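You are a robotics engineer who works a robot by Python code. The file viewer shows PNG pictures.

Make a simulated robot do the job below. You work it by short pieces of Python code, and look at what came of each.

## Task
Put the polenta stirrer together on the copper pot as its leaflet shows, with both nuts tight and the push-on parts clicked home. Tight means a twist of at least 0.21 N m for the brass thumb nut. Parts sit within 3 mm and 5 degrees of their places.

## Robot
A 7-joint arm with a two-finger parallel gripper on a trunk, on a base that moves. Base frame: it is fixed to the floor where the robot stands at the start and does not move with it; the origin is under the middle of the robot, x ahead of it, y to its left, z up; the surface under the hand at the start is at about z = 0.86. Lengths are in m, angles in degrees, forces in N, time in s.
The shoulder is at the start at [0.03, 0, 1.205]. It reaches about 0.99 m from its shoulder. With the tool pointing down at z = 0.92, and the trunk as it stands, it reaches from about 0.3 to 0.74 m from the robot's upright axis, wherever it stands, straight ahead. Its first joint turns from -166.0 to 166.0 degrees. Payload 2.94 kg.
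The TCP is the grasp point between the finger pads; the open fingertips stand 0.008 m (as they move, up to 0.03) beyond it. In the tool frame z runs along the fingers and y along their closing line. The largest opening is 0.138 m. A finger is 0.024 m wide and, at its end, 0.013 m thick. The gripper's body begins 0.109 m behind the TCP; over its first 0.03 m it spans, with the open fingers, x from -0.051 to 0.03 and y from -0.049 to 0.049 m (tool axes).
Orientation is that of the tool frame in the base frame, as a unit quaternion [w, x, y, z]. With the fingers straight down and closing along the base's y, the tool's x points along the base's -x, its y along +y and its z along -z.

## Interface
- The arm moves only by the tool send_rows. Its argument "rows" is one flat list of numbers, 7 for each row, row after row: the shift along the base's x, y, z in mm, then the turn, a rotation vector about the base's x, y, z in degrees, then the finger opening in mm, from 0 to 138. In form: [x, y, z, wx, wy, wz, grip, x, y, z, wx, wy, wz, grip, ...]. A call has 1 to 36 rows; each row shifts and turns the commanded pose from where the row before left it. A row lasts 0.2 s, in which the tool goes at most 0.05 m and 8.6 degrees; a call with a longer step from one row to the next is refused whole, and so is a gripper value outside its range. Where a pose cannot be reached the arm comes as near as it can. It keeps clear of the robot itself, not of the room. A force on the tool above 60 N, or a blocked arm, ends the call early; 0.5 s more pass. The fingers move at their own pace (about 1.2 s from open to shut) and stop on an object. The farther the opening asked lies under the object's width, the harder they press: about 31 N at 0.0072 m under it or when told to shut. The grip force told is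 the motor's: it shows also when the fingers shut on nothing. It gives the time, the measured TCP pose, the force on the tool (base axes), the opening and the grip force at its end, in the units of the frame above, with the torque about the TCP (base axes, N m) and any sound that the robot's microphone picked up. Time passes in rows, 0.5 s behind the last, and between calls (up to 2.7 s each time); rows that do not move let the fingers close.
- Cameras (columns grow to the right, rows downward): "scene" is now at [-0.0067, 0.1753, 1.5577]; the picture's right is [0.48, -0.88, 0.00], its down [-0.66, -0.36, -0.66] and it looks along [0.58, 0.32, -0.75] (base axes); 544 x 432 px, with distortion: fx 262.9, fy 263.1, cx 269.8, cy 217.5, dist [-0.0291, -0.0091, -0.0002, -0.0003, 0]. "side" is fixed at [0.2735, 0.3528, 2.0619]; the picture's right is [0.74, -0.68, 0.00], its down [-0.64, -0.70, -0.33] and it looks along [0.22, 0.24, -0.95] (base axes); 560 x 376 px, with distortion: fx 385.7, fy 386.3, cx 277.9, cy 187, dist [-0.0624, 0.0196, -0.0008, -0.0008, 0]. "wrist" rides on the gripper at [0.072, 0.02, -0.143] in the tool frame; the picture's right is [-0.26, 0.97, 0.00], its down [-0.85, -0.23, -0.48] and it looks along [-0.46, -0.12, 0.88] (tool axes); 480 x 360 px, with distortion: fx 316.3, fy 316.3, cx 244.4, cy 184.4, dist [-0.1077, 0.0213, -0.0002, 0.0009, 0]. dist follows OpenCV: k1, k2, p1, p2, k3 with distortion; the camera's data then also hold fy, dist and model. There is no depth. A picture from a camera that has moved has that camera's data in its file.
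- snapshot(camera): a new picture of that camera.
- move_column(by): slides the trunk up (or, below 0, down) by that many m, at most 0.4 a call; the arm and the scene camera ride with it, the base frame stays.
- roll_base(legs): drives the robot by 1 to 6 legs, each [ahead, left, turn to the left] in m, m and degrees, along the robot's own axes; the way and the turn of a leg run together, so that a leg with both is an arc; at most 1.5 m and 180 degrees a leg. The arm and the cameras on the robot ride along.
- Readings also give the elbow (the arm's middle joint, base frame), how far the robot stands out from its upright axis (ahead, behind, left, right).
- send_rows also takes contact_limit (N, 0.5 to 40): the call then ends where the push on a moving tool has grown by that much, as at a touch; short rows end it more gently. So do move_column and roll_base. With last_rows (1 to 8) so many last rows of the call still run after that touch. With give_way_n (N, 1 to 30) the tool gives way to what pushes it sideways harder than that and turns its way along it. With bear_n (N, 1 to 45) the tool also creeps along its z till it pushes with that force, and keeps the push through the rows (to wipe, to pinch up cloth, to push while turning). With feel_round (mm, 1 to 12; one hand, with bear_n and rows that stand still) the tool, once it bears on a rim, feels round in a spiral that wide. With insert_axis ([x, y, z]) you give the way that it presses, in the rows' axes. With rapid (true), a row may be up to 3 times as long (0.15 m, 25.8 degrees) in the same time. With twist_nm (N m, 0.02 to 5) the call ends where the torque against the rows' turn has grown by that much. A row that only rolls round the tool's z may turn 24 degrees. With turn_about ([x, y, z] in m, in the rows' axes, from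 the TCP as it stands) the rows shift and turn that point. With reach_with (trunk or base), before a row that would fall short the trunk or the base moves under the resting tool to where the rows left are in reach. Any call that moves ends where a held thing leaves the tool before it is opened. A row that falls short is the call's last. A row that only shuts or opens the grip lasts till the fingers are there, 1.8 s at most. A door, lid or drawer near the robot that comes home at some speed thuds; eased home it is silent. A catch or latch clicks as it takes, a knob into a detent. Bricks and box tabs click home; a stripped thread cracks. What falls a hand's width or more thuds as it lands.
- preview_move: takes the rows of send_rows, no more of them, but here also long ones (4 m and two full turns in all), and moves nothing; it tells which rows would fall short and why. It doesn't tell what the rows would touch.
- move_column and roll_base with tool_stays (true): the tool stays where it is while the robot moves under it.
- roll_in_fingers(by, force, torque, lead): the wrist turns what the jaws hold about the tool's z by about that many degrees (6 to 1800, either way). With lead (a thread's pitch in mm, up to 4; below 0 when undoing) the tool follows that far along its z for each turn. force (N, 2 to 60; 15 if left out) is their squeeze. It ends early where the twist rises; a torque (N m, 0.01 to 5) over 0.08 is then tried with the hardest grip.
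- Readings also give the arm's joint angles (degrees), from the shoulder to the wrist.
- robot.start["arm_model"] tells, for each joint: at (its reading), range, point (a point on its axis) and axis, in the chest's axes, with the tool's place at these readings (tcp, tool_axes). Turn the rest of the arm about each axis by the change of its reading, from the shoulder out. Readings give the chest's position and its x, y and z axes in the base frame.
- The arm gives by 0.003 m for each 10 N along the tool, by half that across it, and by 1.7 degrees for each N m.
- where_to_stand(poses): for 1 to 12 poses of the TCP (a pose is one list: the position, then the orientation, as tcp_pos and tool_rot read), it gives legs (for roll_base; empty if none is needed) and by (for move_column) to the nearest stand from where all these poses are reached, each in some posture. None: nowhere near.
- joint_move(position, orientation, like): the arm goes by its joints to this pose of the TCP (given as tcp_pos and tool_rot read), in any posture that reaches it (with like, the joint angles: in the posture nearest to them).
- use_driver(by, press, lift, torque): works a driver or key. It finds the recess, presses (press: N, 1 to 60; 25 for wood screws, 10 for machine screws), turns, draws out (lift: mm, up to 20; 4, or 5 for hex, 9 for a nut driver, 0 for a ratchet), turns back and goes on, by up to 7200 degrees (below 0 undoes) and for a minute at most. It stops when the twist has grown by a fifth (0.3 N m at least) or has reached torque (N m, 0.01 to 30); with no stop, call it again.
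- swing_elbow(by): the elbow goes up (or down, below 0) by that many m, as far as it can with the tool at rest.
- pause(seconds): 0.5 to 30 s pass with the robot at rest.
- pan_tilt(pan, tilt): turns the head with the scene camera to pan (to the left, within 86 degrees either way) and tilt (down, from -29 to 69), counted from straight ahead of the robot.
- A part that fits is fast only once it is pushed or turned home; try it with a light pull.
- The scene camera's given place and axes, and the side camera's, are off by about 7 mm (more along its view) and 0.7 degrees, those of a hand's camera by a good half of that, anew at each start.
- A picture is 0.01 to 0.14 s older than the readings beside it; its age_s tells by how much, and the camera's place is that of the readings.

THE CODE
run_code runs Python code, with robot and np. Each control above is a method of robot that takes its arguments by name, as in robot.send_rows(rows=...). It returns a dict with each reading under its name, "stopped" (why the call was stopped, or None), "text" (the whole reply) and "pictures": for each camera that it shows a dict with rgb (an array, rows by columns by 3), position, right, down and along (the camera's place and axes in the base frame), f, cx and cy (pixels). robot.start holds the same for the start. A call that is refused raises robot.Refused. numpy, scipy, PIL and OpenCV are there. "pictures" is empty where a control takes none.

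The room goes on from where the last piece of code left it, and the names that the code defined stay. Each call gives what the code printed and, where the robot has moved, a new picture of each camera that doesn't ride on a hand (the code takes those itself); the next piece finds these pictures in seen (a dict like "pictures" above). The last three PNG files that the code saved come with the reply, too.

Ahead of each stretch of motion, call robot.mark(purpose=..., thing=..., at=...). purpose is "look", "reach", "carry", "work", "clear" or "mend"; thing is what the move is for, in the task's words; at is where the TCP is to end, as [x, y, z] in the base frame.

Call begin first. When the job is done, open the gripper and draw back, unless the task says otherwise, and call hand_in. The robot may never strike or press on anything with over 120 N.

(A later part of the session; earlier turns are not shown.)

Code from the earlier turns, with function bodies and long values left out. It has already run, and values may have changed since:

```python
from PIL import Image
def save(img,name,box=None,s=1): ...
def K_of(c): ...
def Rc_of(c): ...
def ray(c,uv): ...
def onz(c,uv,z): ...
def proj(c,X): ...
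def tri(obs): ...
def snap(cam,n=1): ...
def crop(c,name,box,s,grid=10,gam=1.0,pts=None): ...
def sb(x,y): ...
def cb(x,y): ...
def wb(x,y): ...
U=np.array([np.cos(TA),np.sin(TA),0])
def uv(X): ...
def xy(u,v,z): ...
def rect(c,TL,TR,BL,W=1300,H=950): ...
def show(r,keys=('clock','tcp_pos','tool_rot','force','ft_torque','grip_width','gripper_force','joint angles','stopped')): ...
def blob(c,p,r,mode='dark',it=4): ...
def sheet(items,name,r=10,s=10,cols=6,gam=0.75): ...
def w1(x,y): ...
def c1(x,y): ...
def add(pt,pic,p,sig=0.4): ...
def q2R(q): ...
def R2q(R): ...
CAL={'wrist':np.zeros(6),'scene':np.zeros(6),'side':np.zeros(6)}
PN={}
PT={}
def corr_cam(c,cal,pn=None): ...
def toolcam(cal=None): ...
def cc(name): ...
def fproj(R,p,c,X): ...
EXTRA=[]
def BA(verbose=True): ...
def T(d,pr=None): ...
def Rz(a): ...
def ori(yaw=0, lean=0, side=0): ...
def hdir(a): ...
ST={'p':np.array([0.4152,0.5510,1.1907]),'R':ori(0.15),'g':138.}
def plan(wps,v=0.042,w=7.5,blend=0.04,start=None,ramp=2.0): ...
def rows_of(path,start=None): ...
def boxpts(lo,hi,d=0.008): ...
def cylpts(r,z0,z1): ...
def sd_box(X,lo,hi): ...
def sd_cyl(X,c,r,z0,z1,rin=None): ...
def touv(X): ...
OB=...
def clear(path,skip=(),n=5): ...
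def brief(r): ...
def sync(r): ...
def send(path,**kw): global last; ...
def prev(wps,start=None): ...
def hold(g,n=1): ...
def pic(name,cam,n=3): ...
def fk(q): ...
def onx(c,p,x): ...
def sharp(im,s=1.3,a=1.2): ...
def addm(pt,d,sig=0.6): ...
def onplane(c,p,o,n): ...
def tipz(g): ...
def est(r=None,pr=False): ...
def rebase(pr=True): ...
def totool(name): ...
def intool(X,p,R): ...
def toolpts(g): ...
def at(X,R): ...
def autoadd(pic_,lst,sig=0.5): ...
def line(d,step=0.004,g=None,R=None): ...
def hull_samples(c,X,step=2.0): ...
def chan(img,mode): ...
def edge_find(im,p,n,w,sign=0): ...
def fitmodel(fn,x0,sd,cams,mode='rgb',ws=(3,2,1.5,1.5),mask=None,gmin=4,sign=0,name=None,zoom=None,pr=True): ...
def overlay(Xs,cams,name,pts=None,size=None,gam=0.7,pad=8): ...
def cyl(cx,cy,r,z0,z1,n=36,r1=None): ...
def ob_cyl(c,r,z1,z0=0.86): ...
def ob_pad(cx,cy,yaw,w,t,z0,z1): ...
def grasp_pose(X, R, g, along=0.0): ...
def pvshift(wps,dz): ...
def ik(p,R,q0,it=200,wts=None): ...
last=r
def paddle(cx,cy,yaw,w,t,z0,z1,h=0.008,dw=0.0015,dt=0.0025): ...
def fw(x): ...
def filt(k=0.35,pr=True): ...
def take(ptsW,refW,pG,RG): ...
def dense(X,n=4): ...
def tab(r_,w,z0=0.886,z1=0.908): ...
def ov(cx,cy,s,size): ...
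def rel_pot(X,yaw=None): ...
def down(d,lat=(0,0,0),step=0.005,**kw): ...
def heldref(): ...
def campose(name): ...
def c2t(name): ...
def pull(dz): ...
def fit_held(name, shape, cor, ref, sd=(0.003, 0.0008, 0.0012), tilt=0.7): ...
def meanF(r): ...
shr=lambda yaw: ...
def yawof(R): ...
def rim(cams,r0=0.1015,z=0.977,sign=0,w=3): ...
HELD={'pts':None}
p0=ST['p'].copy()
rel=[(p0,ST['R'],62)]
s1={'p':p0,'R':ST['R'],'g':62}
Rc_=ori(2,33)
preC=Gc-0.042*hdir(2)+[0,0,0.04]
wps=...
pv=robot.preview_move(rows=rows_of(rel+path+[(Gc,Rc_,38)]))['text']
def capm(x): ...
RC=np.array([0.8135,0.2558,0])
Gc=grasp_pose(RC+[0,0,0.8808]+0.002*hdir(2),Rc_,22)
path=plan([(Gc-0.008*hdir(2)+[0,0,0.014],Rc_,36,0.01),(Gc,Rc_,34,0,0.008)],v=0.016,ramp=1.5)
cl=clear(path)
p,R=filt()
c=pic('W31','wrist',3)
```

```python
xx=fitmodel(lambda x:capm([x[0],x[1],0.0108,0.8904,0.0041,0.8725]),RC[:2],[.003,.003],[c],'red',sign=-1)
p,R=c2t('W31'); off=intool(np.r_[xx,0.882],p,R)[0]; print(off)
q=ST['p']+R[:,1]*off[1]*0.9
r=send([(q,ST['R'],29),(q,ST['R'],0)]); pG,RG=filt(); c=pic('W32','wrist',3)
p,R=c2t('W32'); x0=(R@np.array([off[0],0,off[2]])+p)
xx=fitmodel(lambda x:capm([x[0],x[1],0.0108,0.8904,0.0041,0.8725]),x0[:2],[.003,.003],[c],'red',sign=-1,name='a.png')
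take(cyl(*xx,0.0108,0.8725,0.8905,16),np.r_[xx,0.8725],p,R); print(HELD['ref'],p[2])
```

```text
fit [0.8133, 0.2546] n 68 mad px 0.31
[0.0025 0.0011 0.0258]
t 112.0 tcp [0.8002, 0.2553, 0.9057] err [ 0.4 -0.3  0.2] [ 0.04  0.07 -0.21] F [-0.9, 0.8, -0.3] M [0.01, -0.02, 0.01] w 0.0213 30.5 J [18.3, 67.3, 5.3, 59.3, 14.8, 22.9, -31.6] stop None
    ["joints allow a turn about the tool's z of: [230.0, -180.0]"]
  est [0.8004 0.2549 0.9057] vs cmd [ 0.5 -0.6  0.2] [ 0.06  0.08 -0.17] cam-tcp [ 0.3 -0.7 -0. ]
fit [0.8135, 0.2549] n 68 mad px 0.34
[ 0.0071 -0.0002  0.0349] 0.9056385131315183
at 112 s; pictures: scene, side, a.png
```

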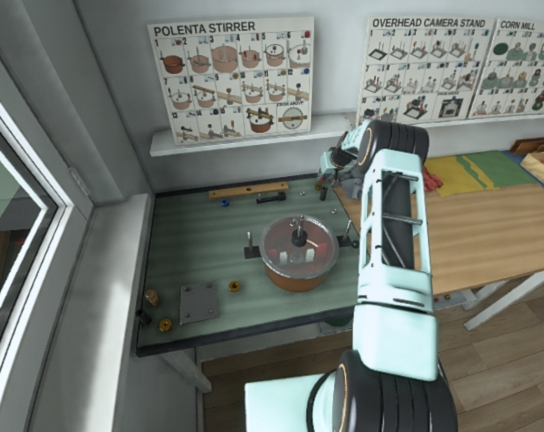

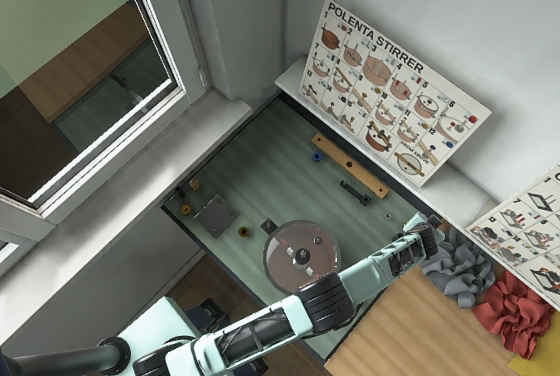

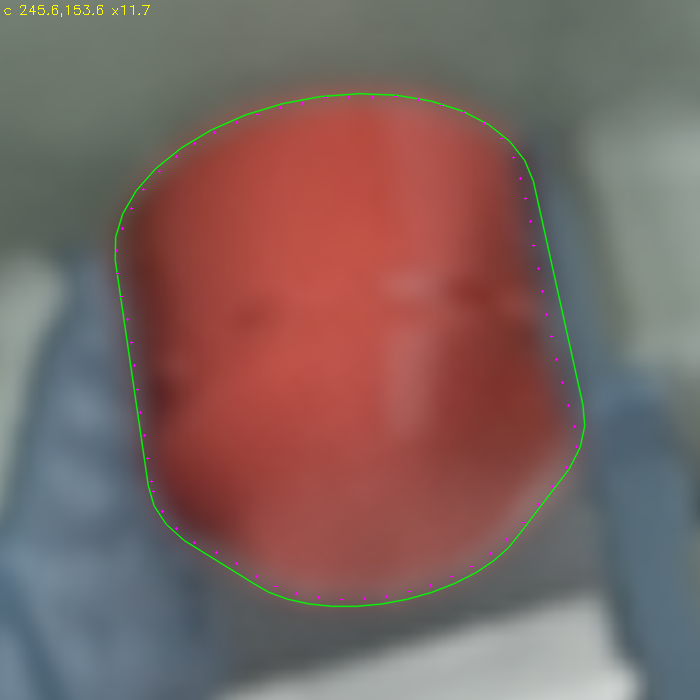

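```python
def w25(x,y): return (x/2.5-.5,y/2.5-.5)
add('postR','W29',w25(11,678),1.0); add('wash2','W29',w25(608,829),0.7); add('nutRtop','W29',w25(511,880),0.7); add('spR','W29',w25(463,885),0.7); add('earLf','W29',w25(1175,130),1.0); add('earRf','W29',w25(110,438),1.0)
autoadd('W29',[('blue','blue',0.02)])
addm('vent2',{'W29':w25(688,619),'S30':(317.9,239.2)},0.5); addm('shtop2',{'W29':w25(626,701),'S30':(303.3,251.3)},0.6)
a=crop(cc('C30'),None,(280,205,320,250),14,gam=0.8); b=crop(cc('S30'),None,(292,228,332,273),14,gam=0.8); Image.fromarray(np.hstack([a,b])).save('b.png')
PT['vent2']=np.array([0.498,0.436,1.0]); PT['shtop2']=np.array([0.4335,0.433,1.092])
EXTRA.append(lambda P,fp:[(P['vent2'][2]-P['vent'][2]-0.091)/0.001,(P['shtop2'][2]-P['shtop'][2]-0.006)/0.001])
BA(False); print({k:np.round(PT[k],4) for k in('vent','vent2','shtop2','pin','knob')},np.round(np.r_[PN['W29'][:3]*1e3,np.degrees(PN['W29'][3:])],2))
VT=np.r_[PT['vent2'][:2],0]; Rv=Rz(43)@RG
wps=[(pG+[-0.004,0,0.014],None,0,0.008,0.014),(pG+[-0.05,-0.002,0.045],None,0,0.03,0.03),(pG+[-0.13,0.01,0.13],Rz(8)@RG,0,0.05),(at(VT+[0.035,-0.03,1.06],Rv),Rv,0,0.04),(at(VT+[0,0,1.03],Rv),Rv,0,0.01,0.025),(at(VT+[0,0,1.012],Rv),Rv,0,0,0.015)]
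path=plan(wps); path+=[path[-1]]; cl=clear(path,skip=('mat',),n=6); print(cl,len(path)); pv=robot.preview_move(rows=rows_of(path+[(at(VT+[0,0,0.985],Rv),Rv,0)]))['text']; print(pv)
print(clear([(at(VT+[0,0,0.989],Rv),Rv,21)]))
if 'every row' in pv and cl[0][1]>8:
    robot.mark(purpose='carry',thing='red cap',at=list(at(VT+[0,0,0.989],Rv)))
    r=send(path); filt(0.3); print(heldref())
    c=pic('W33','wrist',3); pic('C33','scene',4); pic('S33','side',3)
    p,R=c2t('W33'); k=R@HELD['ref']+p
    overlay([cyl(*k[:2],0.0108,k[2],k[2]+0.014),cyl(*VT[:2],0.004,0.988,PT['vent2'][2]),cyl(*VT[:2],0.012,0.985,0.988)],[c],'a.png',pad=30,size=900,gam=0.9)
```

```text
{'vent': array([0.5917, 0.761 , 0.9086]), 'vent2': array([0.4996, 0.436 , 0.9994]), 'shtop2': array([0.4332, 0.4337, 1.0919]), 'pin': array([0.4339, 0.4332, 0.9031]), 'knob': array([0.5264, 0.7563, 0.9215])} [ 1.55 -0.53  0.56 -0.02 -0.05 -0.04]
[('shelf', 10.1, 'body', 1), ('shaft', 10.7, 'fing', 16), ('nutR', 16.5, 'fing', 0), ('lid', 25.0, 'held', 16), ('spR', 26.7, 'fing', 4), ('cloth', 29.2, 'fing', 0)] 18
every row is in reach
[('shaft', -0.5, 'fing', 0), ('lid', 2.0, 'held', 0), ('pot', 23.9, 'fing', 0), ('postR', 56.9, 'body', 0), ('postL', 111.2, 'fing', 0)]
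t 115.8 tcp [0.4902, 0.428, 1.0435] err [-0.1  1.  -1.6] [ 0.26  0.3  -0.23] F [-0.8, -0.6, -0.1] M [-0.02, 0.0, 0.0] w 0.0213 31.1 J [60.8, 25.8, 51.3, 127.2, 24.8, 20.9, -82.2] stop None
    ["joints allow a turn about the tool's z of: [280.0, -170.0]"]
  est [0.49   0.4281 1.0448] vs cmd [-0.3  1.1 -0.4] [ 0.29  0.28 -0.16] cam-tcp [-0.4  0.2  2.5]
[0.4992 0.4372 1.0116]
at 116 s; pictures: scene, side, b.png, a.png
```

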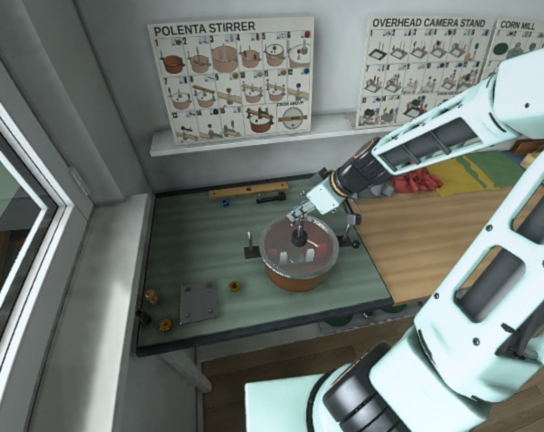

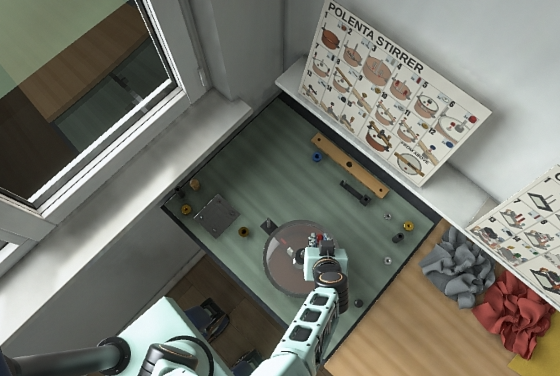

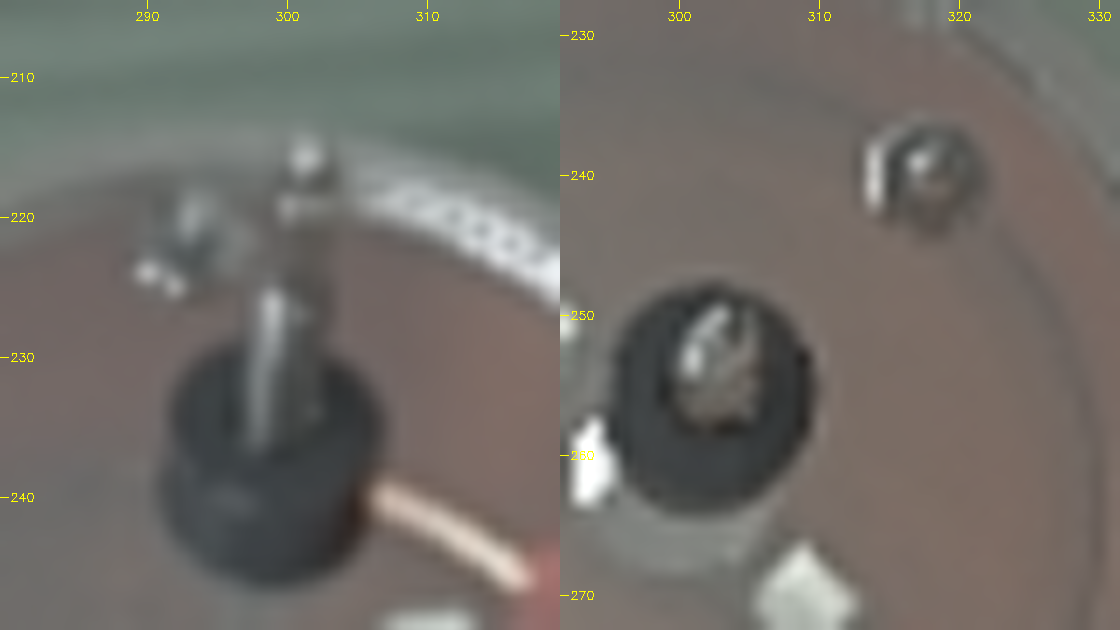

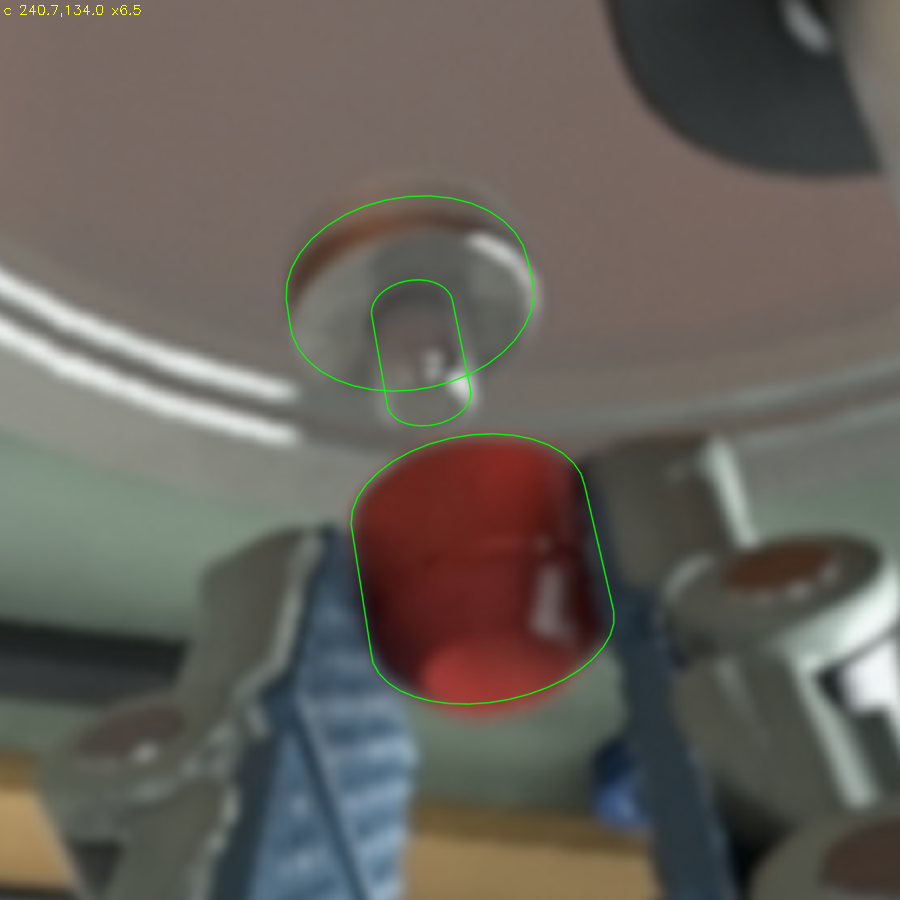

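```python
VT=np.array([0.4994,0.4362,0]); Rv=Rz(65)@RG
for a in(58,65,72): print(a,[clear([(at(VT+[0,0,0.988],Rz(a)@RG),Rz(a)@RG,g)],n=3) for g in(21,32)])
path=plan([(at(VT+[0,0,1.004],Rv),Rv,0)],w=6); path+=[path[-1]]; cl=clear(path,n=3); print(cl)
pv=robot.preview_move(rows=rows_of(path+[(at(VT+[0,0,0.98],Rv),Rv,0)]))['text']; print(pv)
if 'every row' in pv and cl[0][1]>5:
    r=send(path); filt(0.3); print(heldref())
    c=pic('W34','wrist',3)
    p,R=c2t('W34'); k=R@HELD['ref']+p; print(k)
    overlay([cyl(*k[:2],0.0108,k[2],k[2]+0.014),cyl(*VT[:2],0.004,0.988,PT['vent2'][2]),cyl(*VT[:2],0.012,0.985,0.988)],[c],'a.png',pad=20,size=900,gam=0.9)
```

```text
58 [[('lid', 1.0, 'held', 0), ('shaft', 9.5, 'fing', 0), ('pot', 20.2, 'fing', 0)], [('lid', 0.1, 'fing', 0), ('shaft', 6.3, 'fing', 0), ('pot', 16.3, 'fing', 0)]]
65 [[('lid', 1.0, 'held', 0), ('shaft', 15.7, 'fing', 0), ('pot', 18.9, 'fing', 0)], [('lid', 0.1, 'fing', 0), ('shaft', 11.5, 'fing', 0), ('pot', 15.2, 'fing', 0)]]
72 [[('lid', 1.0, 'held', 0), ('pot', 17.9, 'fing', 0), ('shaft', 21.2, 'fing', 0)], [('lid', 1.0, 'held', 0), ('pot', 14.4, 'fing', 0), ('shaft', 16.1, 'fing', 0)]]
[('shaft', 11.4, 'fing', 0), ('lid', 17.0, 'held', 5), ('pot', 35.5, 'held', 5)]
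every row is in reach
t 117.2 tcp [0.4954, 0.4246, 1.0369] err [ 1.3  0.2 -0.2] [ 0.26  0.05 -0.25] F [0.5, 0.0, 0.3] M [-0.01, 0.01, -0.03] w 0.0213 30.7 J [58.3, 34.7, 48.9, 116.1, 12.7, 36.0, -92.9] stop None
    ["joints allow a turn about the tool's z of: [300.0, -140.0]"]
  est [0.4953 0.4247 1.0369] vs cmd [ 1.1  0.3 -0.2] [ 0.28  0.12 -0.16] cam-tcp [-0.3  0.2 -0. ]
[0.5005 0.4367 1.0038]
[0.5    0.437  1.0038]
at 117 s; pictures: scene, side, a.png
```

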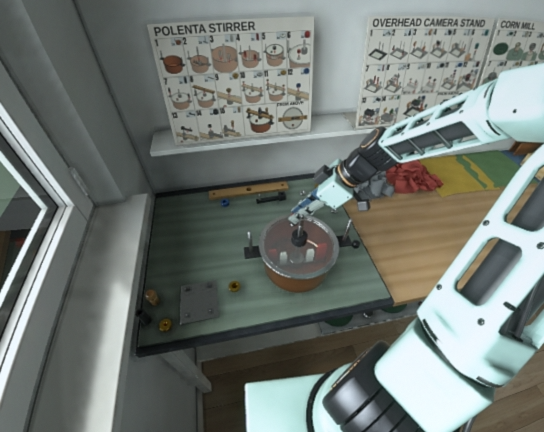

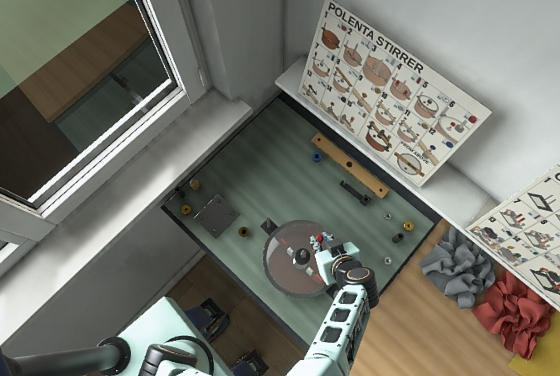

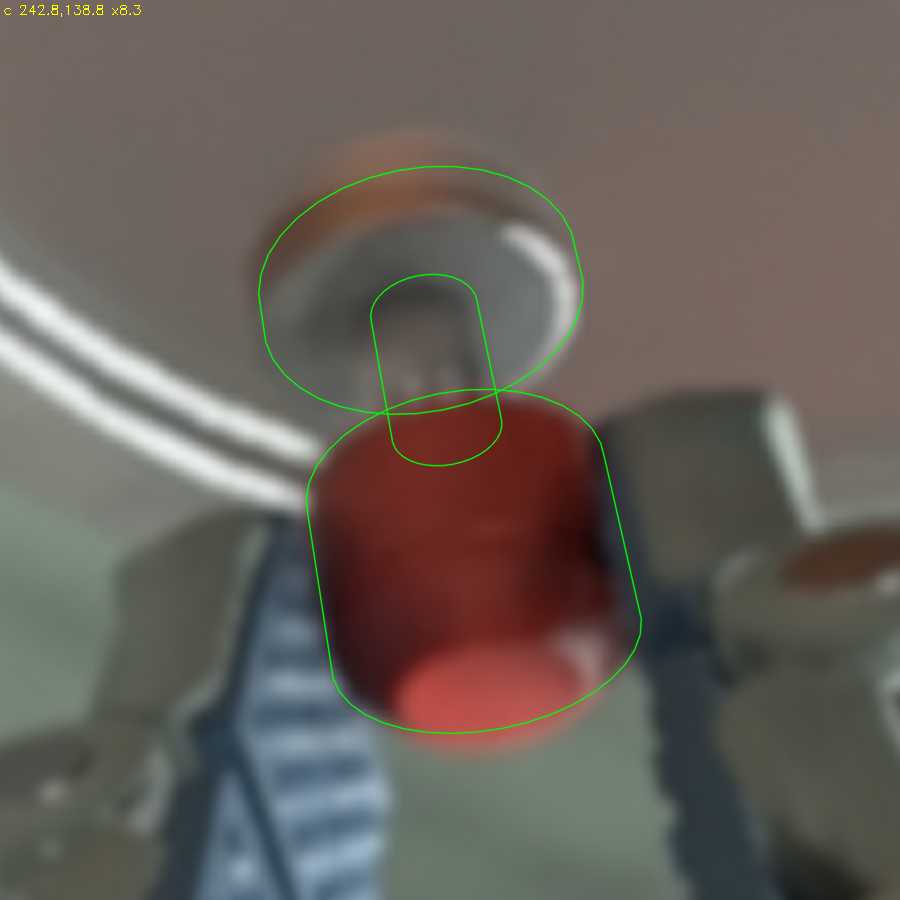

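```python
robot.mark(purpose='work',thing='red cap',at=list(at(VT+[0,0,0.988],Rv)))
r=down(0.021,lat=[0.0002,-0.0003,0],step=0.003,contact_limit=14); print(heldref())
c=pic('W35','wrist',3); crop(c,'a.png',(190,90,300,200),7,gam=0.9)
```

```text
t 119.5 tcp [0.4949, 0.4238, 1.0202] err [ 0.2 -0.4  4.1] [ 0.16 -0.03 -0.05] F [-0.1, 0.0, 2.4] M [0.1, 0.05, -0.03] w 0.0213 30.8 J [57.6, 36.7, 47.9, 116.5, 12.0, 33.9, -93.4] stop stopped in row 7: the force on the tool changed by as much as was asked; the commanded pose now lies on the row's line, as far along as the tool got
    ["joints allow a turn about the tool's z of: [300.0, -140.0]", 'heard: snap', "stopped in row 7: the force on the tool changed by as much as was asked; the commanded pose now lies on the row's line, as far along as the tool got"]
[0.5004 0.4356 0.9876]
at 120 s; pictures: scene, side, a.png
```

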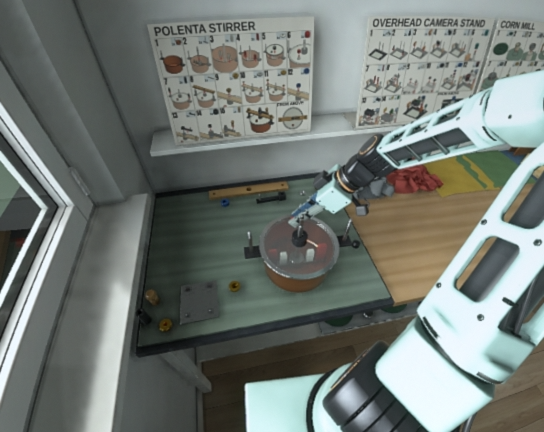

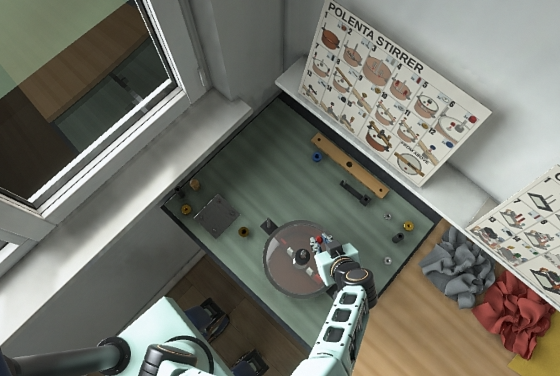

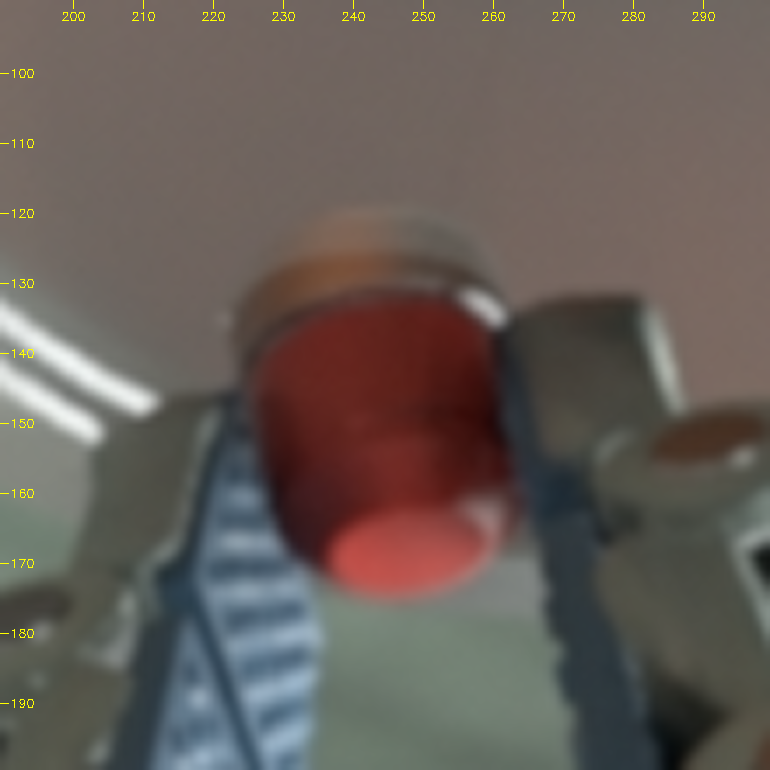

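```python
ST['g']=0
r=pull(0.002); print(heldref()); ok=meanF(r)[2]<-0.8
HELD={'pts':None}; OB['redcap']=ob_cyl(VT,0.011,1.006,0.98)
SR=np.r_[PT['spR'][:2],0]; Rs=ori(2,9); Gs=grasp_pose(SR+[0,0,0.900]+0.002*hdir(2),Rs,20)
def leave(g,dz=-0.001):
    p0=ST['p']+[0,0,dz]; return p0,([(p0,ST['R'],ST['g'])] if dz else [])+[(p0,ST['R'],g)],{'p':p0,'R':ST['R'],'g':g}
p0,rel,s1=leave(33)
wps=[(p0+[0,0,0.035]-0.01*hdir(67),None,33,0.015),(p0+[0.07,-0.05,0.07],ori(45,24),36,0.04),(Gs+[-0.012,0.003,0.085],Rs,36,0.03),(Gs,Rs,34,0,0.022)]
path=plan(wps,start=s1,w=8); path+=[path[-1]]; cl=clear(path,n=7); print(cl,len(path))
pv=robot.preview_move(rows=rows_of(rel+path))['text']; print(pv)
if 'every row' in pv and cl[0][1]>3 and ok:
    robot.mark(purpose='clear',thing='red cap',at=list(wps[0][0])); send(rel)
    robot.mark(purpose='reach',thing='spacer',at=list(Gs))
    r=send(path); p,R=filt(0.6)
    c=pic('W36','wrist',3); pic('S36','side',3)
    overlay([cyl(*SR[:2],0.01,0.872,0.926)],[c],'a.png',pad=40,size=800,gam=0.8)
```

```text
t 120.2 tcp [0.4949, 0.424, 1.0203] err [ 0.   0.2 -1.9] [-0.17  0.06 -0.07] F [-0.5, -0.1, -2.7] M [0.05, 0.02, 0.0] w 0.0213 30.2 J [57.6, 36.5, 47.9, 116.5, 11.9, 33.9, -93.3] stop None
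    ['mean force: [0.31, 0.06, -2.47]', "joints allow a turn about the tool's z of: [300.0, -140.0]"]
[0.5002 0.4359 0.9874]
[('redcap', 4.8, 'fing', 0), ('spR', 6.4, 'fing', 13), ('lid', 10.1, 'fing', 0), ('shaft', 12.8, 'fing', 0), ('shelf', 21.9, 'body', 12), ('pot', 23.8, 'fing', 0), ('mat', 25.9, 'fing', 15)] 17
every row is in reach
t 120.9 tcp [0.4951, 0.4242, 1.0204] err [ 0.2  0.4 -0.8] [-0.17  0.06 -0.07] F [0.2, 0.3, -0.4] M [0.0, 0.04, -0.01] w 0.0334 0.0 J [57.6, 36.6, 47.9, 116.5, 11.9, 33.8, -93.3] stop None
    ["joints allow a turn about the tool's z of: [300.0, -140.0]"]
t 124.5 tcp [0.6988, 0.2844, 0.929] err [-1.7  0.9 -0.4] [ 0.07  0.05 -0.04] F [-0.3, 0.0, 0.2] M [-0.05, -0.01, 0.02] w 0.034 0.2 J [16.2, 60.3, 6.7, 62.1, -4.5, 49.3, -12.9] stop None
    ["joints allow a turn about the tool's z of: [210.0, -180.0]"]
  est [0.6994 0.2852 0.9292] vs cmd [-1.1  1.6 -0.3] [ 0.12  0.07 -0.  ] cam-tcp [1.2 1.6 0.4]
at 124 s; pictures: scene, side, a.png
```

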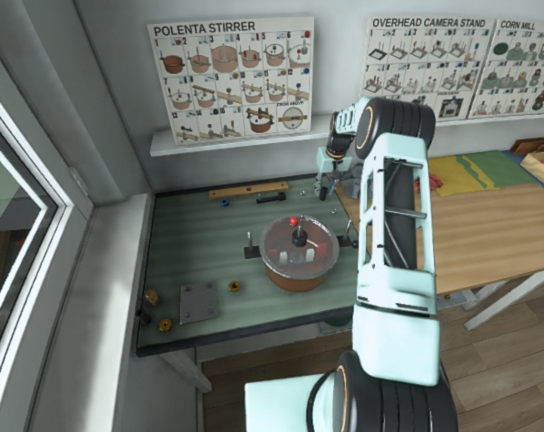

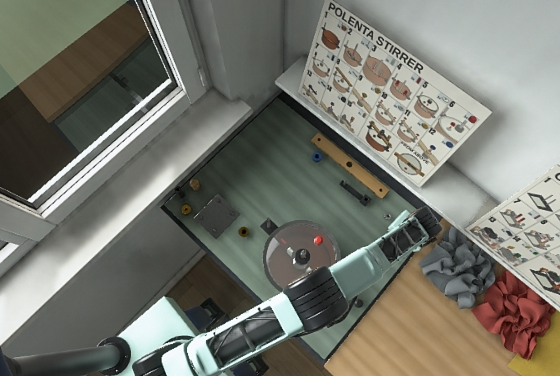

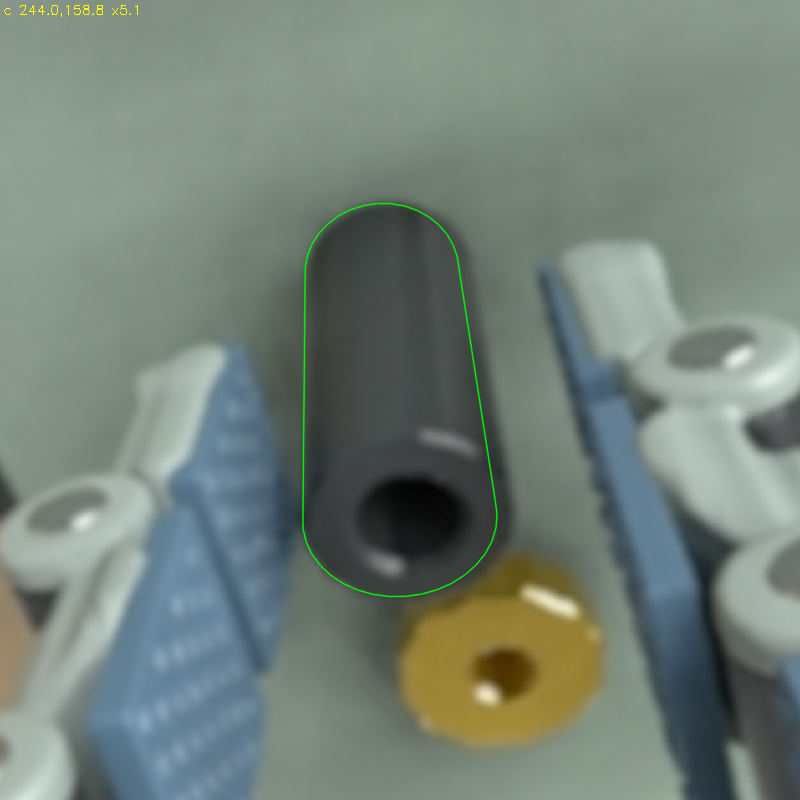

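```python
NP=[36]
def npic(cam='wrist',n=3):
    NP[0]+=1; nm={'wrist':'W','side':'S','scene':'C'}[cam]+str(NP[0]); return nm,pic(nm,cam,n)
def center_close(nm,model,xy0,zc,mode,sign,gpre,g=0,name='a.png',mask=None):
    c=cc(nm); xx=fitmodel(model,xy0,[.003,.003],[c],mode,sign=sign,mask=mask,ws=(4,2,1.5,1.5))
    p,R=c2t(nm); off=intool(np.r_[xx,zc],p,R)[0]; print('offset in tool',off*1e3)
    if abs(off[1])>0.004: print('too far off'); overlay(model(xx),[c],name,pad=30); return None
    q=ST['p']+R[:,1]*off[1]*0.9
    r=send([(q,ST['R'],gpre),(q,ST['R'],g)]); pG,RG=filt(pr=False); n2,c=npic()
    p,R=c2t(n2); x0=(R@np.array([off[0],0,off[2]])+p)
    xx=fitmodel(model,x0[:2],[.003,.003],[c],mode,sign=sign,name=name,mask=mask)
    return xx,p,R,pG,RG
spm=lambda x:[cyl(x[0],x[1],0.0107,0.8722,0.926)]
xx,p,R,pG,RG=center_close('W36',spm,SR[:2],0.91,'gray',1,28)
take(cyl(*xx,0.0107,0.8722,0.926,16),np.r_[xx,0.8722],p,R); print(HELD['ref']); del OB['spR']
PR=np.r_[PT['postR'][:2],0]; PL=np.r_[PT['postL'][:2],0]; print(PR,PL); Rq=RG
wps=[(pG+[-0.002,0,0.02],None,0,0.01,0.018),(pG+[-0.05,0,0.09],None,0,0.04),(at(PR+[0.07,-0.003,1.085],Rq),Rq,0,0.04),(at(PR+[0.003,0,1.085],Rq),Rq,0,0.015),(at(PR+[0,0,1.062],Rq),Rq,0,0,0.018)]
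path=plan(wps); path+=[path[-1]]; cl=clear(path,skip=('mat',),n=5); print(cl,len(path)); pv=robot.preview_move(rows=rows_of(path+[(at(PR+[0,0,0.96],Rq),Rq,0)]))['text']; print(pv)
print(clear([(at(PR+[0,0,0.964],Rq),Rq,g) for g in(21,32)]))
if 'every row' in pv and cl[0][1]>5 and last['grip_width']>0.018:
    robot.mark(purpose='carry',thing='spacer',at=list(at(PR+[0,0,0.964],Rq)))
    r=send(path); filt(0.3); print(heldref())
    nm,c=npic(); p,R=c2t(nm); k=R@HELD['ref']+p; print(nm,k)
    overlay([cyl(*k[:2],0.0107,k[2],k[2]+0.054),cyl(*PR[:2],0.004,1.03,1.052),cyl(*PR[:2],0.005,0.9637,1.03)],[c],'b.png',pad=20,size=900,gam=0.8)
```

```text
fit [0.7036, 0.2846] n 96 mad px 0.21
offset in tool [-0.5877 -1.7364 19.6429]
t 125.1 tcp [0.7002, 0.2825, 0.9306] err [ 0.3 -0.5  1.3] [ 0.    0.01 -0.04] F [0.2, -0.3, 0.2] M [-0.04, -0.01, 0.01] w 0.022 30.9 J [16.4, 60.3, 6.8, 62.1, -4.5, 49.3, -13.1] stop None
    ["joints allow a turn about the tool's z of: [210.0, -180.0]"]
fit [0.7029, 0.2835] n 101 mad px 0.22
[ 0.0045 -0.0004  0.0587]
[0.4389 0.3015 0.    ] [0.4287 0.5649 0.    ]
[('postR', 10.6, 'held', 12), ('shelf', 23.2, 'body', 0), ('nutR', 32.8, 'held', 0), ('leaflet', 36.1, 'body', 0), ('cloth', 67.5, 'fing', 0)] 14
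every row is in reach
[('postR', 5.1, 'fing', 0), ('lid', 10.1, 'held', 0), ('pot', 14.1, 'held', 0), ('shaft', 82.3, 'fing', 1), ('mat', 92.0, 'held', 0)]
t 128.2 tcp [0.4347, 0.3022, 1.1204] err [ 0.4  0.5 -0.3] [0.01 0.06 0.03] F [0.2, -0.6, 0.1] M [0.03, 0.01, 0.02] w 0.022 30.6 J [26.8, 7.0, 8.1, 117.7, 3.1, 47.2, -23.0] stop None
    ["joints allow a turn about the tool's z of: [200.0, -150.0]"]
  est [0.4351 0.3016 1.1202] vs cmd [ 0.8 -0.1 -0.5] [0.03 0.04 0.  ] cam-tcp [ 0.8 -1.2 -0.4]
[0.4397 0.3014 1.0615]
W38 [0.4402 0.3009 1.0613]
at 128 s; pictures: scene, side, a.png, b.png
```

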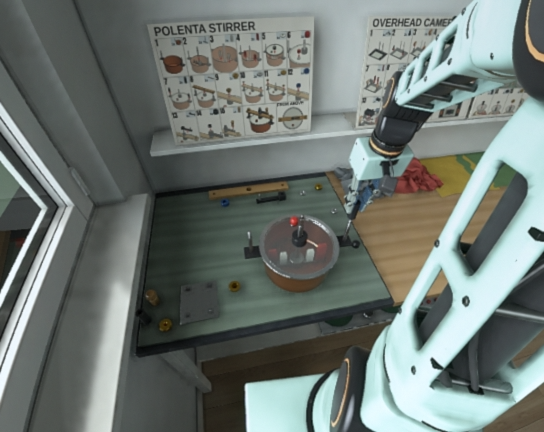

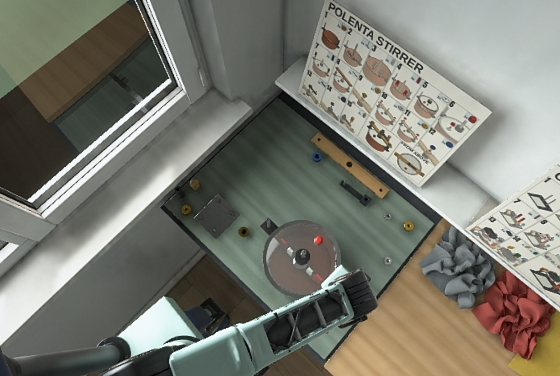

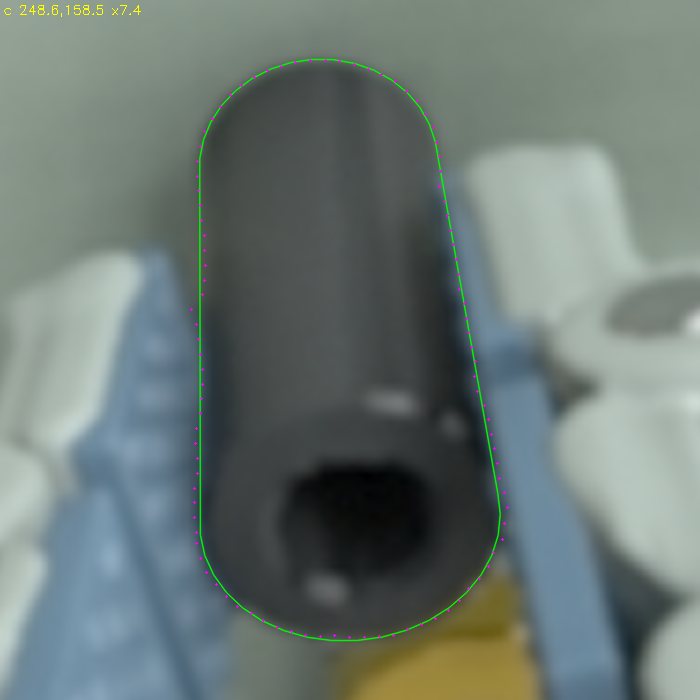

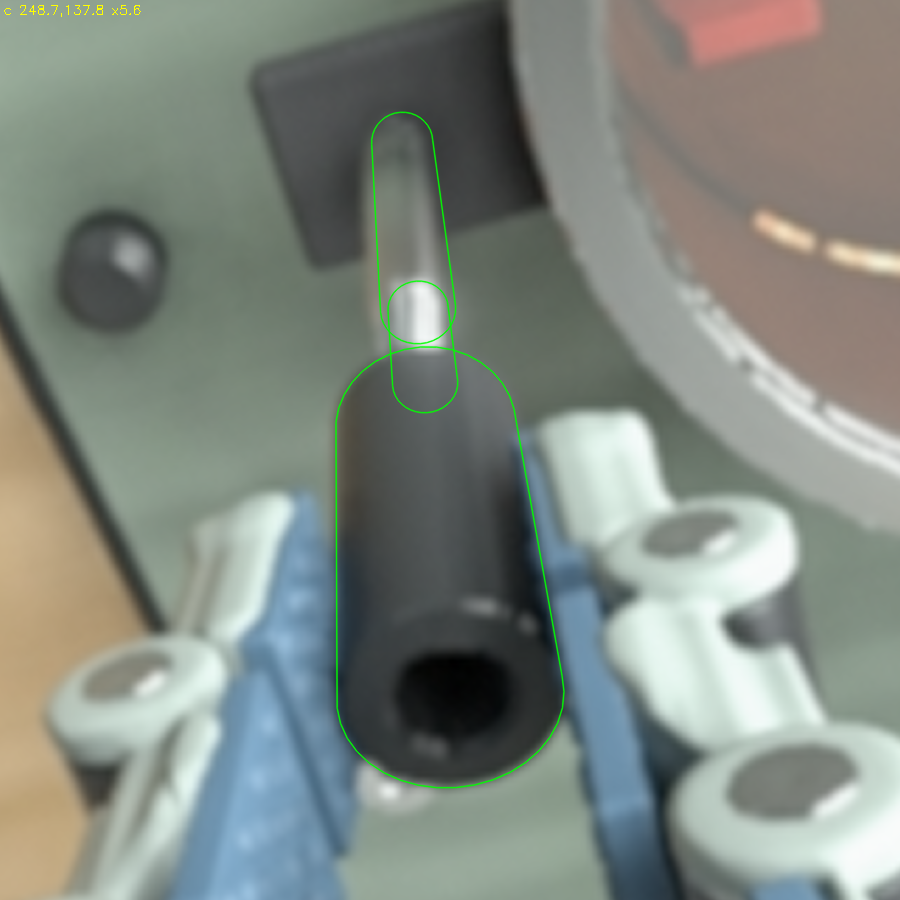

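```python
def local_off(nm,d):
    c=cc(nm); o=np.array([onz(c,q,PT[k][2])-PT[k] for k,q in d.items()]); print('local offsets mm',np.round(o[:,:2]*1e3,1).tolist()); return o.mean(0)
o=ov(248.7,137.8,5.6,900)
lo=local_off('W38',{'earRf':o(251,70),'earRb':o(315,272)})
d=(PR+lo-k)*[1,1,0]; print(d)
d=np.clip(d,-0.002,0.002)
r=down(0.103,lat=d*0.8,step=0.005,contact_limit=7); print(heldref())
```

```text
local offsets mm [[-0.5, -0.6], [0.4, -0.7]]
[-0.0013 -0.     -0.    ]
t 133.1 tcp [0.4348, 0.301, 1.0216] err [ 1.3 -0.6  4.1] [ 0.12 -0.18  0.04] F [0.6, 0.3, 1.1] M [-0.02, -0.07, -0.02] w 0.022 30.6 J [26.0, 16.6, 7.4, 124.2, 2.4, 30.9, -23.2] stop stopped in row 21: the force on the tool changed by as much as was asked; the commanded pose now lies on the row's line, as far along as the tool got
    ["joints allow a turn about the tool's z of: [250.0, -210.0]", "stopped in row 21: the force on the tool changed by as much as was asked; the commanded pose now lies on the row's line, as far along as the tool got"]
[0.439  0.301  0.9644]
at 133 s; pictures: scene, side
```

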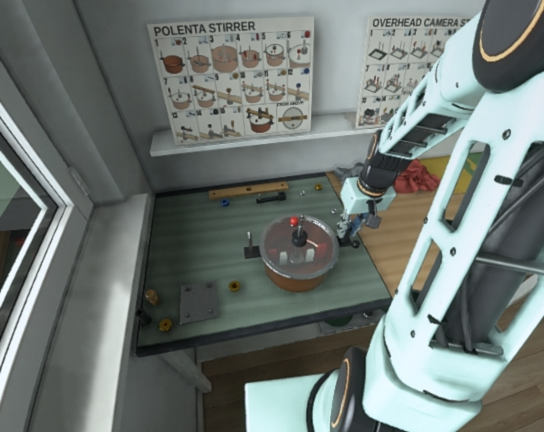

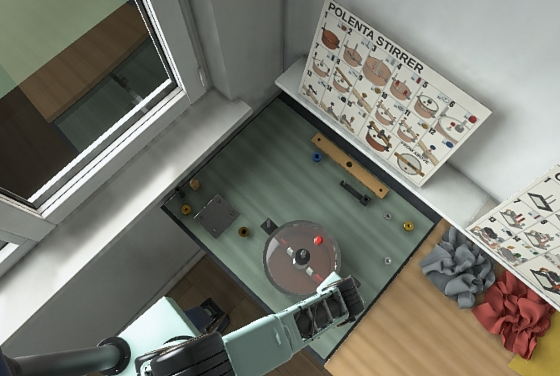

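```python
xs=fitmodel(lambda x:[cyl(x[0],x[1],0.0108,0.8722,0.926)],[0.3045,0.8513],[.003,.003],[cc(k) for k in('C6','C0','C2','S0')],'gray',sign=1,ws=(2,1.5,1.2),gmin=2,name='a.png')
a=crop(cc('W16'),None,(0,0,480,360),1.5,gam=0.6,grid=40,pts=proj(cc('W16'),cyl(*xs,0.0108,0.8722,0.926,12))); b=crop(cc('W20'),None,(0,0,480,360),1.5,gam=0.6,grid=40,pts=proj(cc('W20'),cyl(*xs,0.0108,0.8722,0.926,12)))
Image.fromarray(np.hstack([a,b])).save('b.png')
c=cc('W3'); 
print('sill corner bottom',uv(onplane(c,(374.5,83),xy(0.6985,0,0),U)),'top',uv(onplane(c,(393,117),xy(0.6985,0,0),U)),uv(PT['sillT']))
c=cc('W26'); print('wall foot',[np.round(uv(onz(c,q,0.872)),4) for q in[(413,20),(424,160),(425,310)]])
print('spacer',uv(np.r_[xs,0]))
c=cc('S0'); print('sill edge',[np.round(uv(onz(c,q,1.031)),4) for q in[(251.3,108),(200,158),(150,207)]])
crop(cc('C6'),'c.png',(85,235,175,325),10,gam=0.6)
```

```text
fit [0.3046, 0.8507] n 92 mad px 0.35
sill corner bottom [0.6985 0.8027 1.0047] top [0.6985 0.8052 1.0302] [0.6962 0.8031 1.0317]
wall foot [array([0.5529, 0.8434, 0.872 ]), array([0.6677, 0.8449, 0.872 ]), array([0.8705, 0.8439, 0.872 ])]
spacer [0.3754 0.8219 0.    ]
sill edge [array([0.6967, 0.8025, 1.031 ]), array([0.4775, 0.7975, 1.031 ]), array([0.2806, 0.7933, 1.031 ])]
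at 133 s; pictures: a.png, b.png, c.png
```

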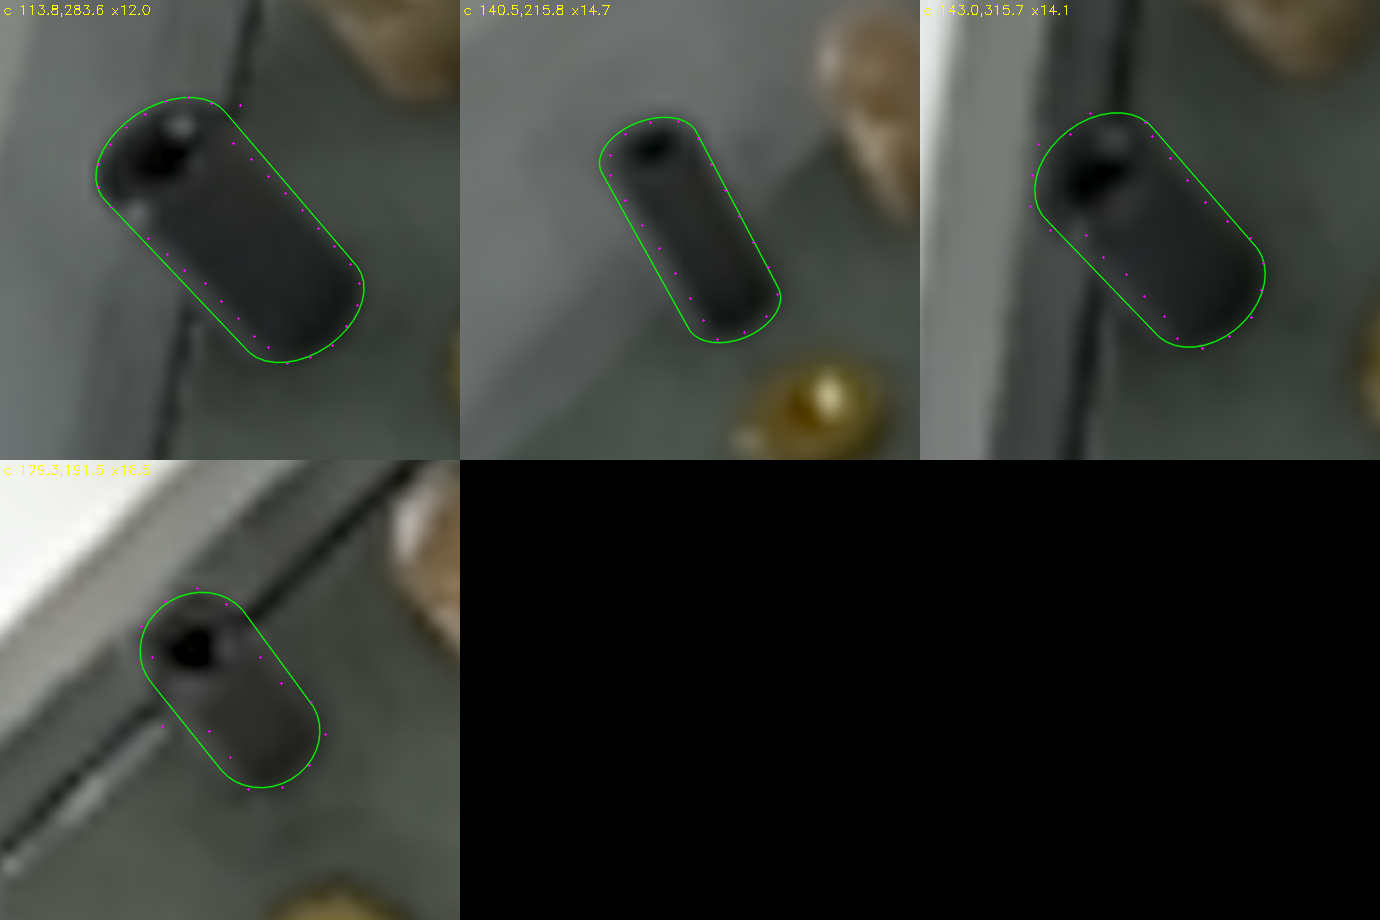

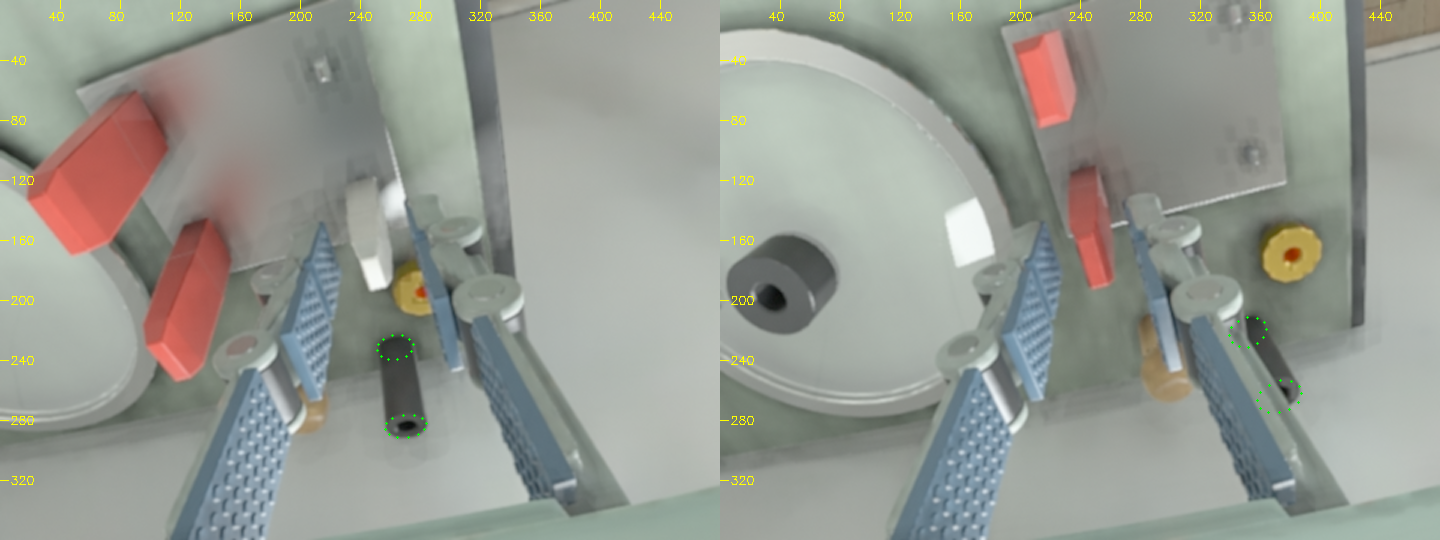

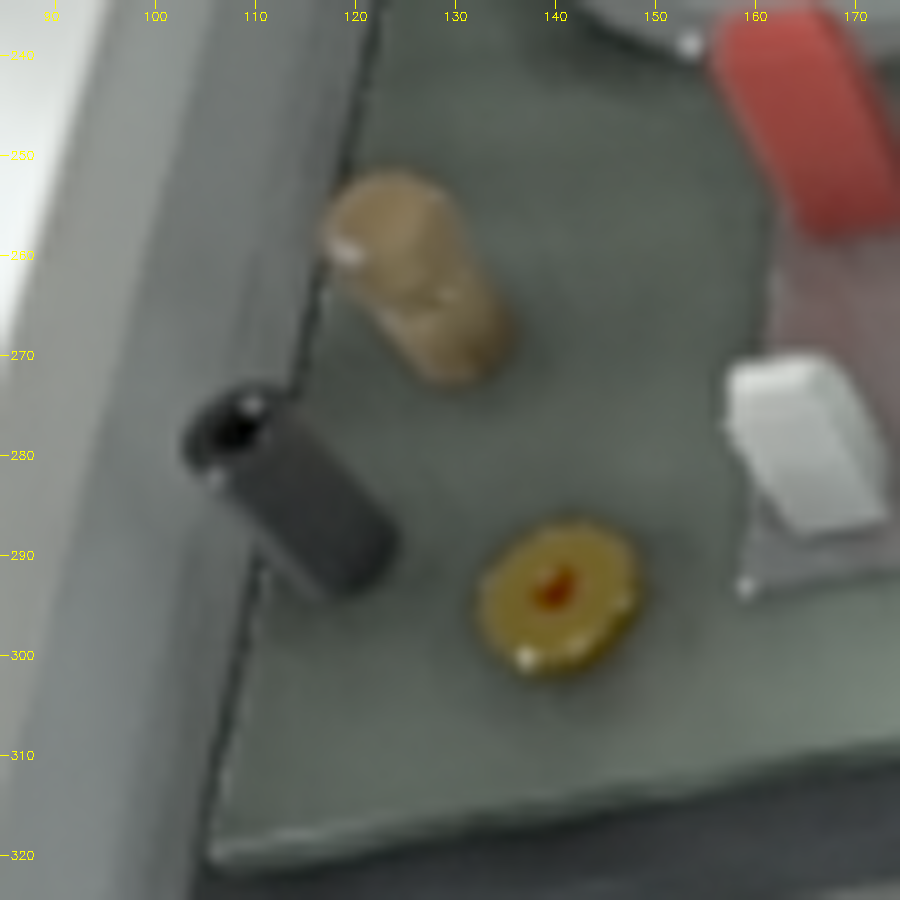

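```python
HELD={'pts':None}; SL=np.array([0.3046,0.8509,0]); OB['spL']=ob_cyl(SL,0.0108,0.927)
OB['sill']=lambda X:sd_box(touv(X),[-1,0.799,1.002],[0.70,1,1.033])
OB['spR2']=ob_cyl(PR,0.0108,1.019,0.96); OB['tray']=lambda X:sd_box(touv(X),[0.345,0.638,0.86],[0.458,0.735,0.895])
xh=fitmodel(lambda x:[np.vstack([cyl(x[0],x[1],x[2],x[3]-0.012,x[3]-0.006),cyl(x[0],x[1],x[2]*0.6,x[3]-0.001,x[3]),cyl(x[0],x[1],x[4],0.872,0.873)])],[0.3566,0.8376,0.012,0.925,0.009],[.003,.003,.003,.005,.003],[cc(k) for k in('C6','C0','C2','S0')],'yellow',sign=-1,ws=(2,1.5,1.2),gmin=2,name='a.png')
HD=np.r_[xh[:2],0]; OB['handle']=ob_cyl(HD,0.0125,xh[3]+0.001)
for yaw in(95,85,75):
  for lean in(30,34,38):
    R=ori(yaw,lean); G=grasp_pose(SL+[0,0,0.903]+0.004*hdir(yaw),R,22); print(yaw,lean,clear([(G-hdir(yaw)*d,R,31) for d in(0,0.01,0.02,0.04)],n=4))
```

```text
fit [0.356, 0.8382, 0.0124, 0.9249, 0.0102] n 90 mad px 0.19
95 30 [('handle', 0.3, 'fing', 0), ('spL', 4.7, 'fing', 0), ('wall', 8.4, 'fing', 0), ('nutL', 9.9, 'fing', 3)]
95 34 [('handle', 0.1, 'fing', 0), ('spL', 4.7, 'fing', 0), ('wall', 8.8, 'fing', 0), ('nutL', 9.2, 'fing', 3)]
95 38 [('handle', 0.1, 'fing', 0), ('spL', 4.7, 'fing', 0), ('nutL', 8.5, 'fing', 3), ('wall', 9.3, 'fing', 0)]
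85 30 [('wall', 3.8, 'fing', 0), ('handle', 3.9, 'fing', 0), ('sill', 4.7, 'fing', 0), ('spL', 4.7, 'fing', 0)]
85 34 [('handle', 3.5, 'fing', 0), ('wall', 4.2, 'fing', 0), ('spL', 4.7, 'fing', 0), ('nutL', 9.2, 'fing', 3)]
85 38 [('handle', 3.6, 'fing', 0), ('wall', 4.7, 'fing', 0), ('spL', 4.7, 'fing', 0), ('nutL', 8.5, 'fing', 3)]
75 30 [('sill', -0.5, 'fing', 0), ('wall', -0.4, 'fing', 0), ('spL', 4.7, 'fing', 0), ('handle', 7.2, 'fing', 0)]
75 34 [('wall', 0.0, 'fing', 0), ('sill', 4.1, 'fing', 0), ('spL', 4.7, 'fing', 0), ('handle', 7.3, 'fing', 0)]
75 38 [('wall', 0.5, 'fing', 0), ('spL', 4.7, 'fing', 0), ('handle', 7.7, 'fing', 0), ('sill', 7.8, 'body', 0)]
at 133 s; pictures: a.png
```

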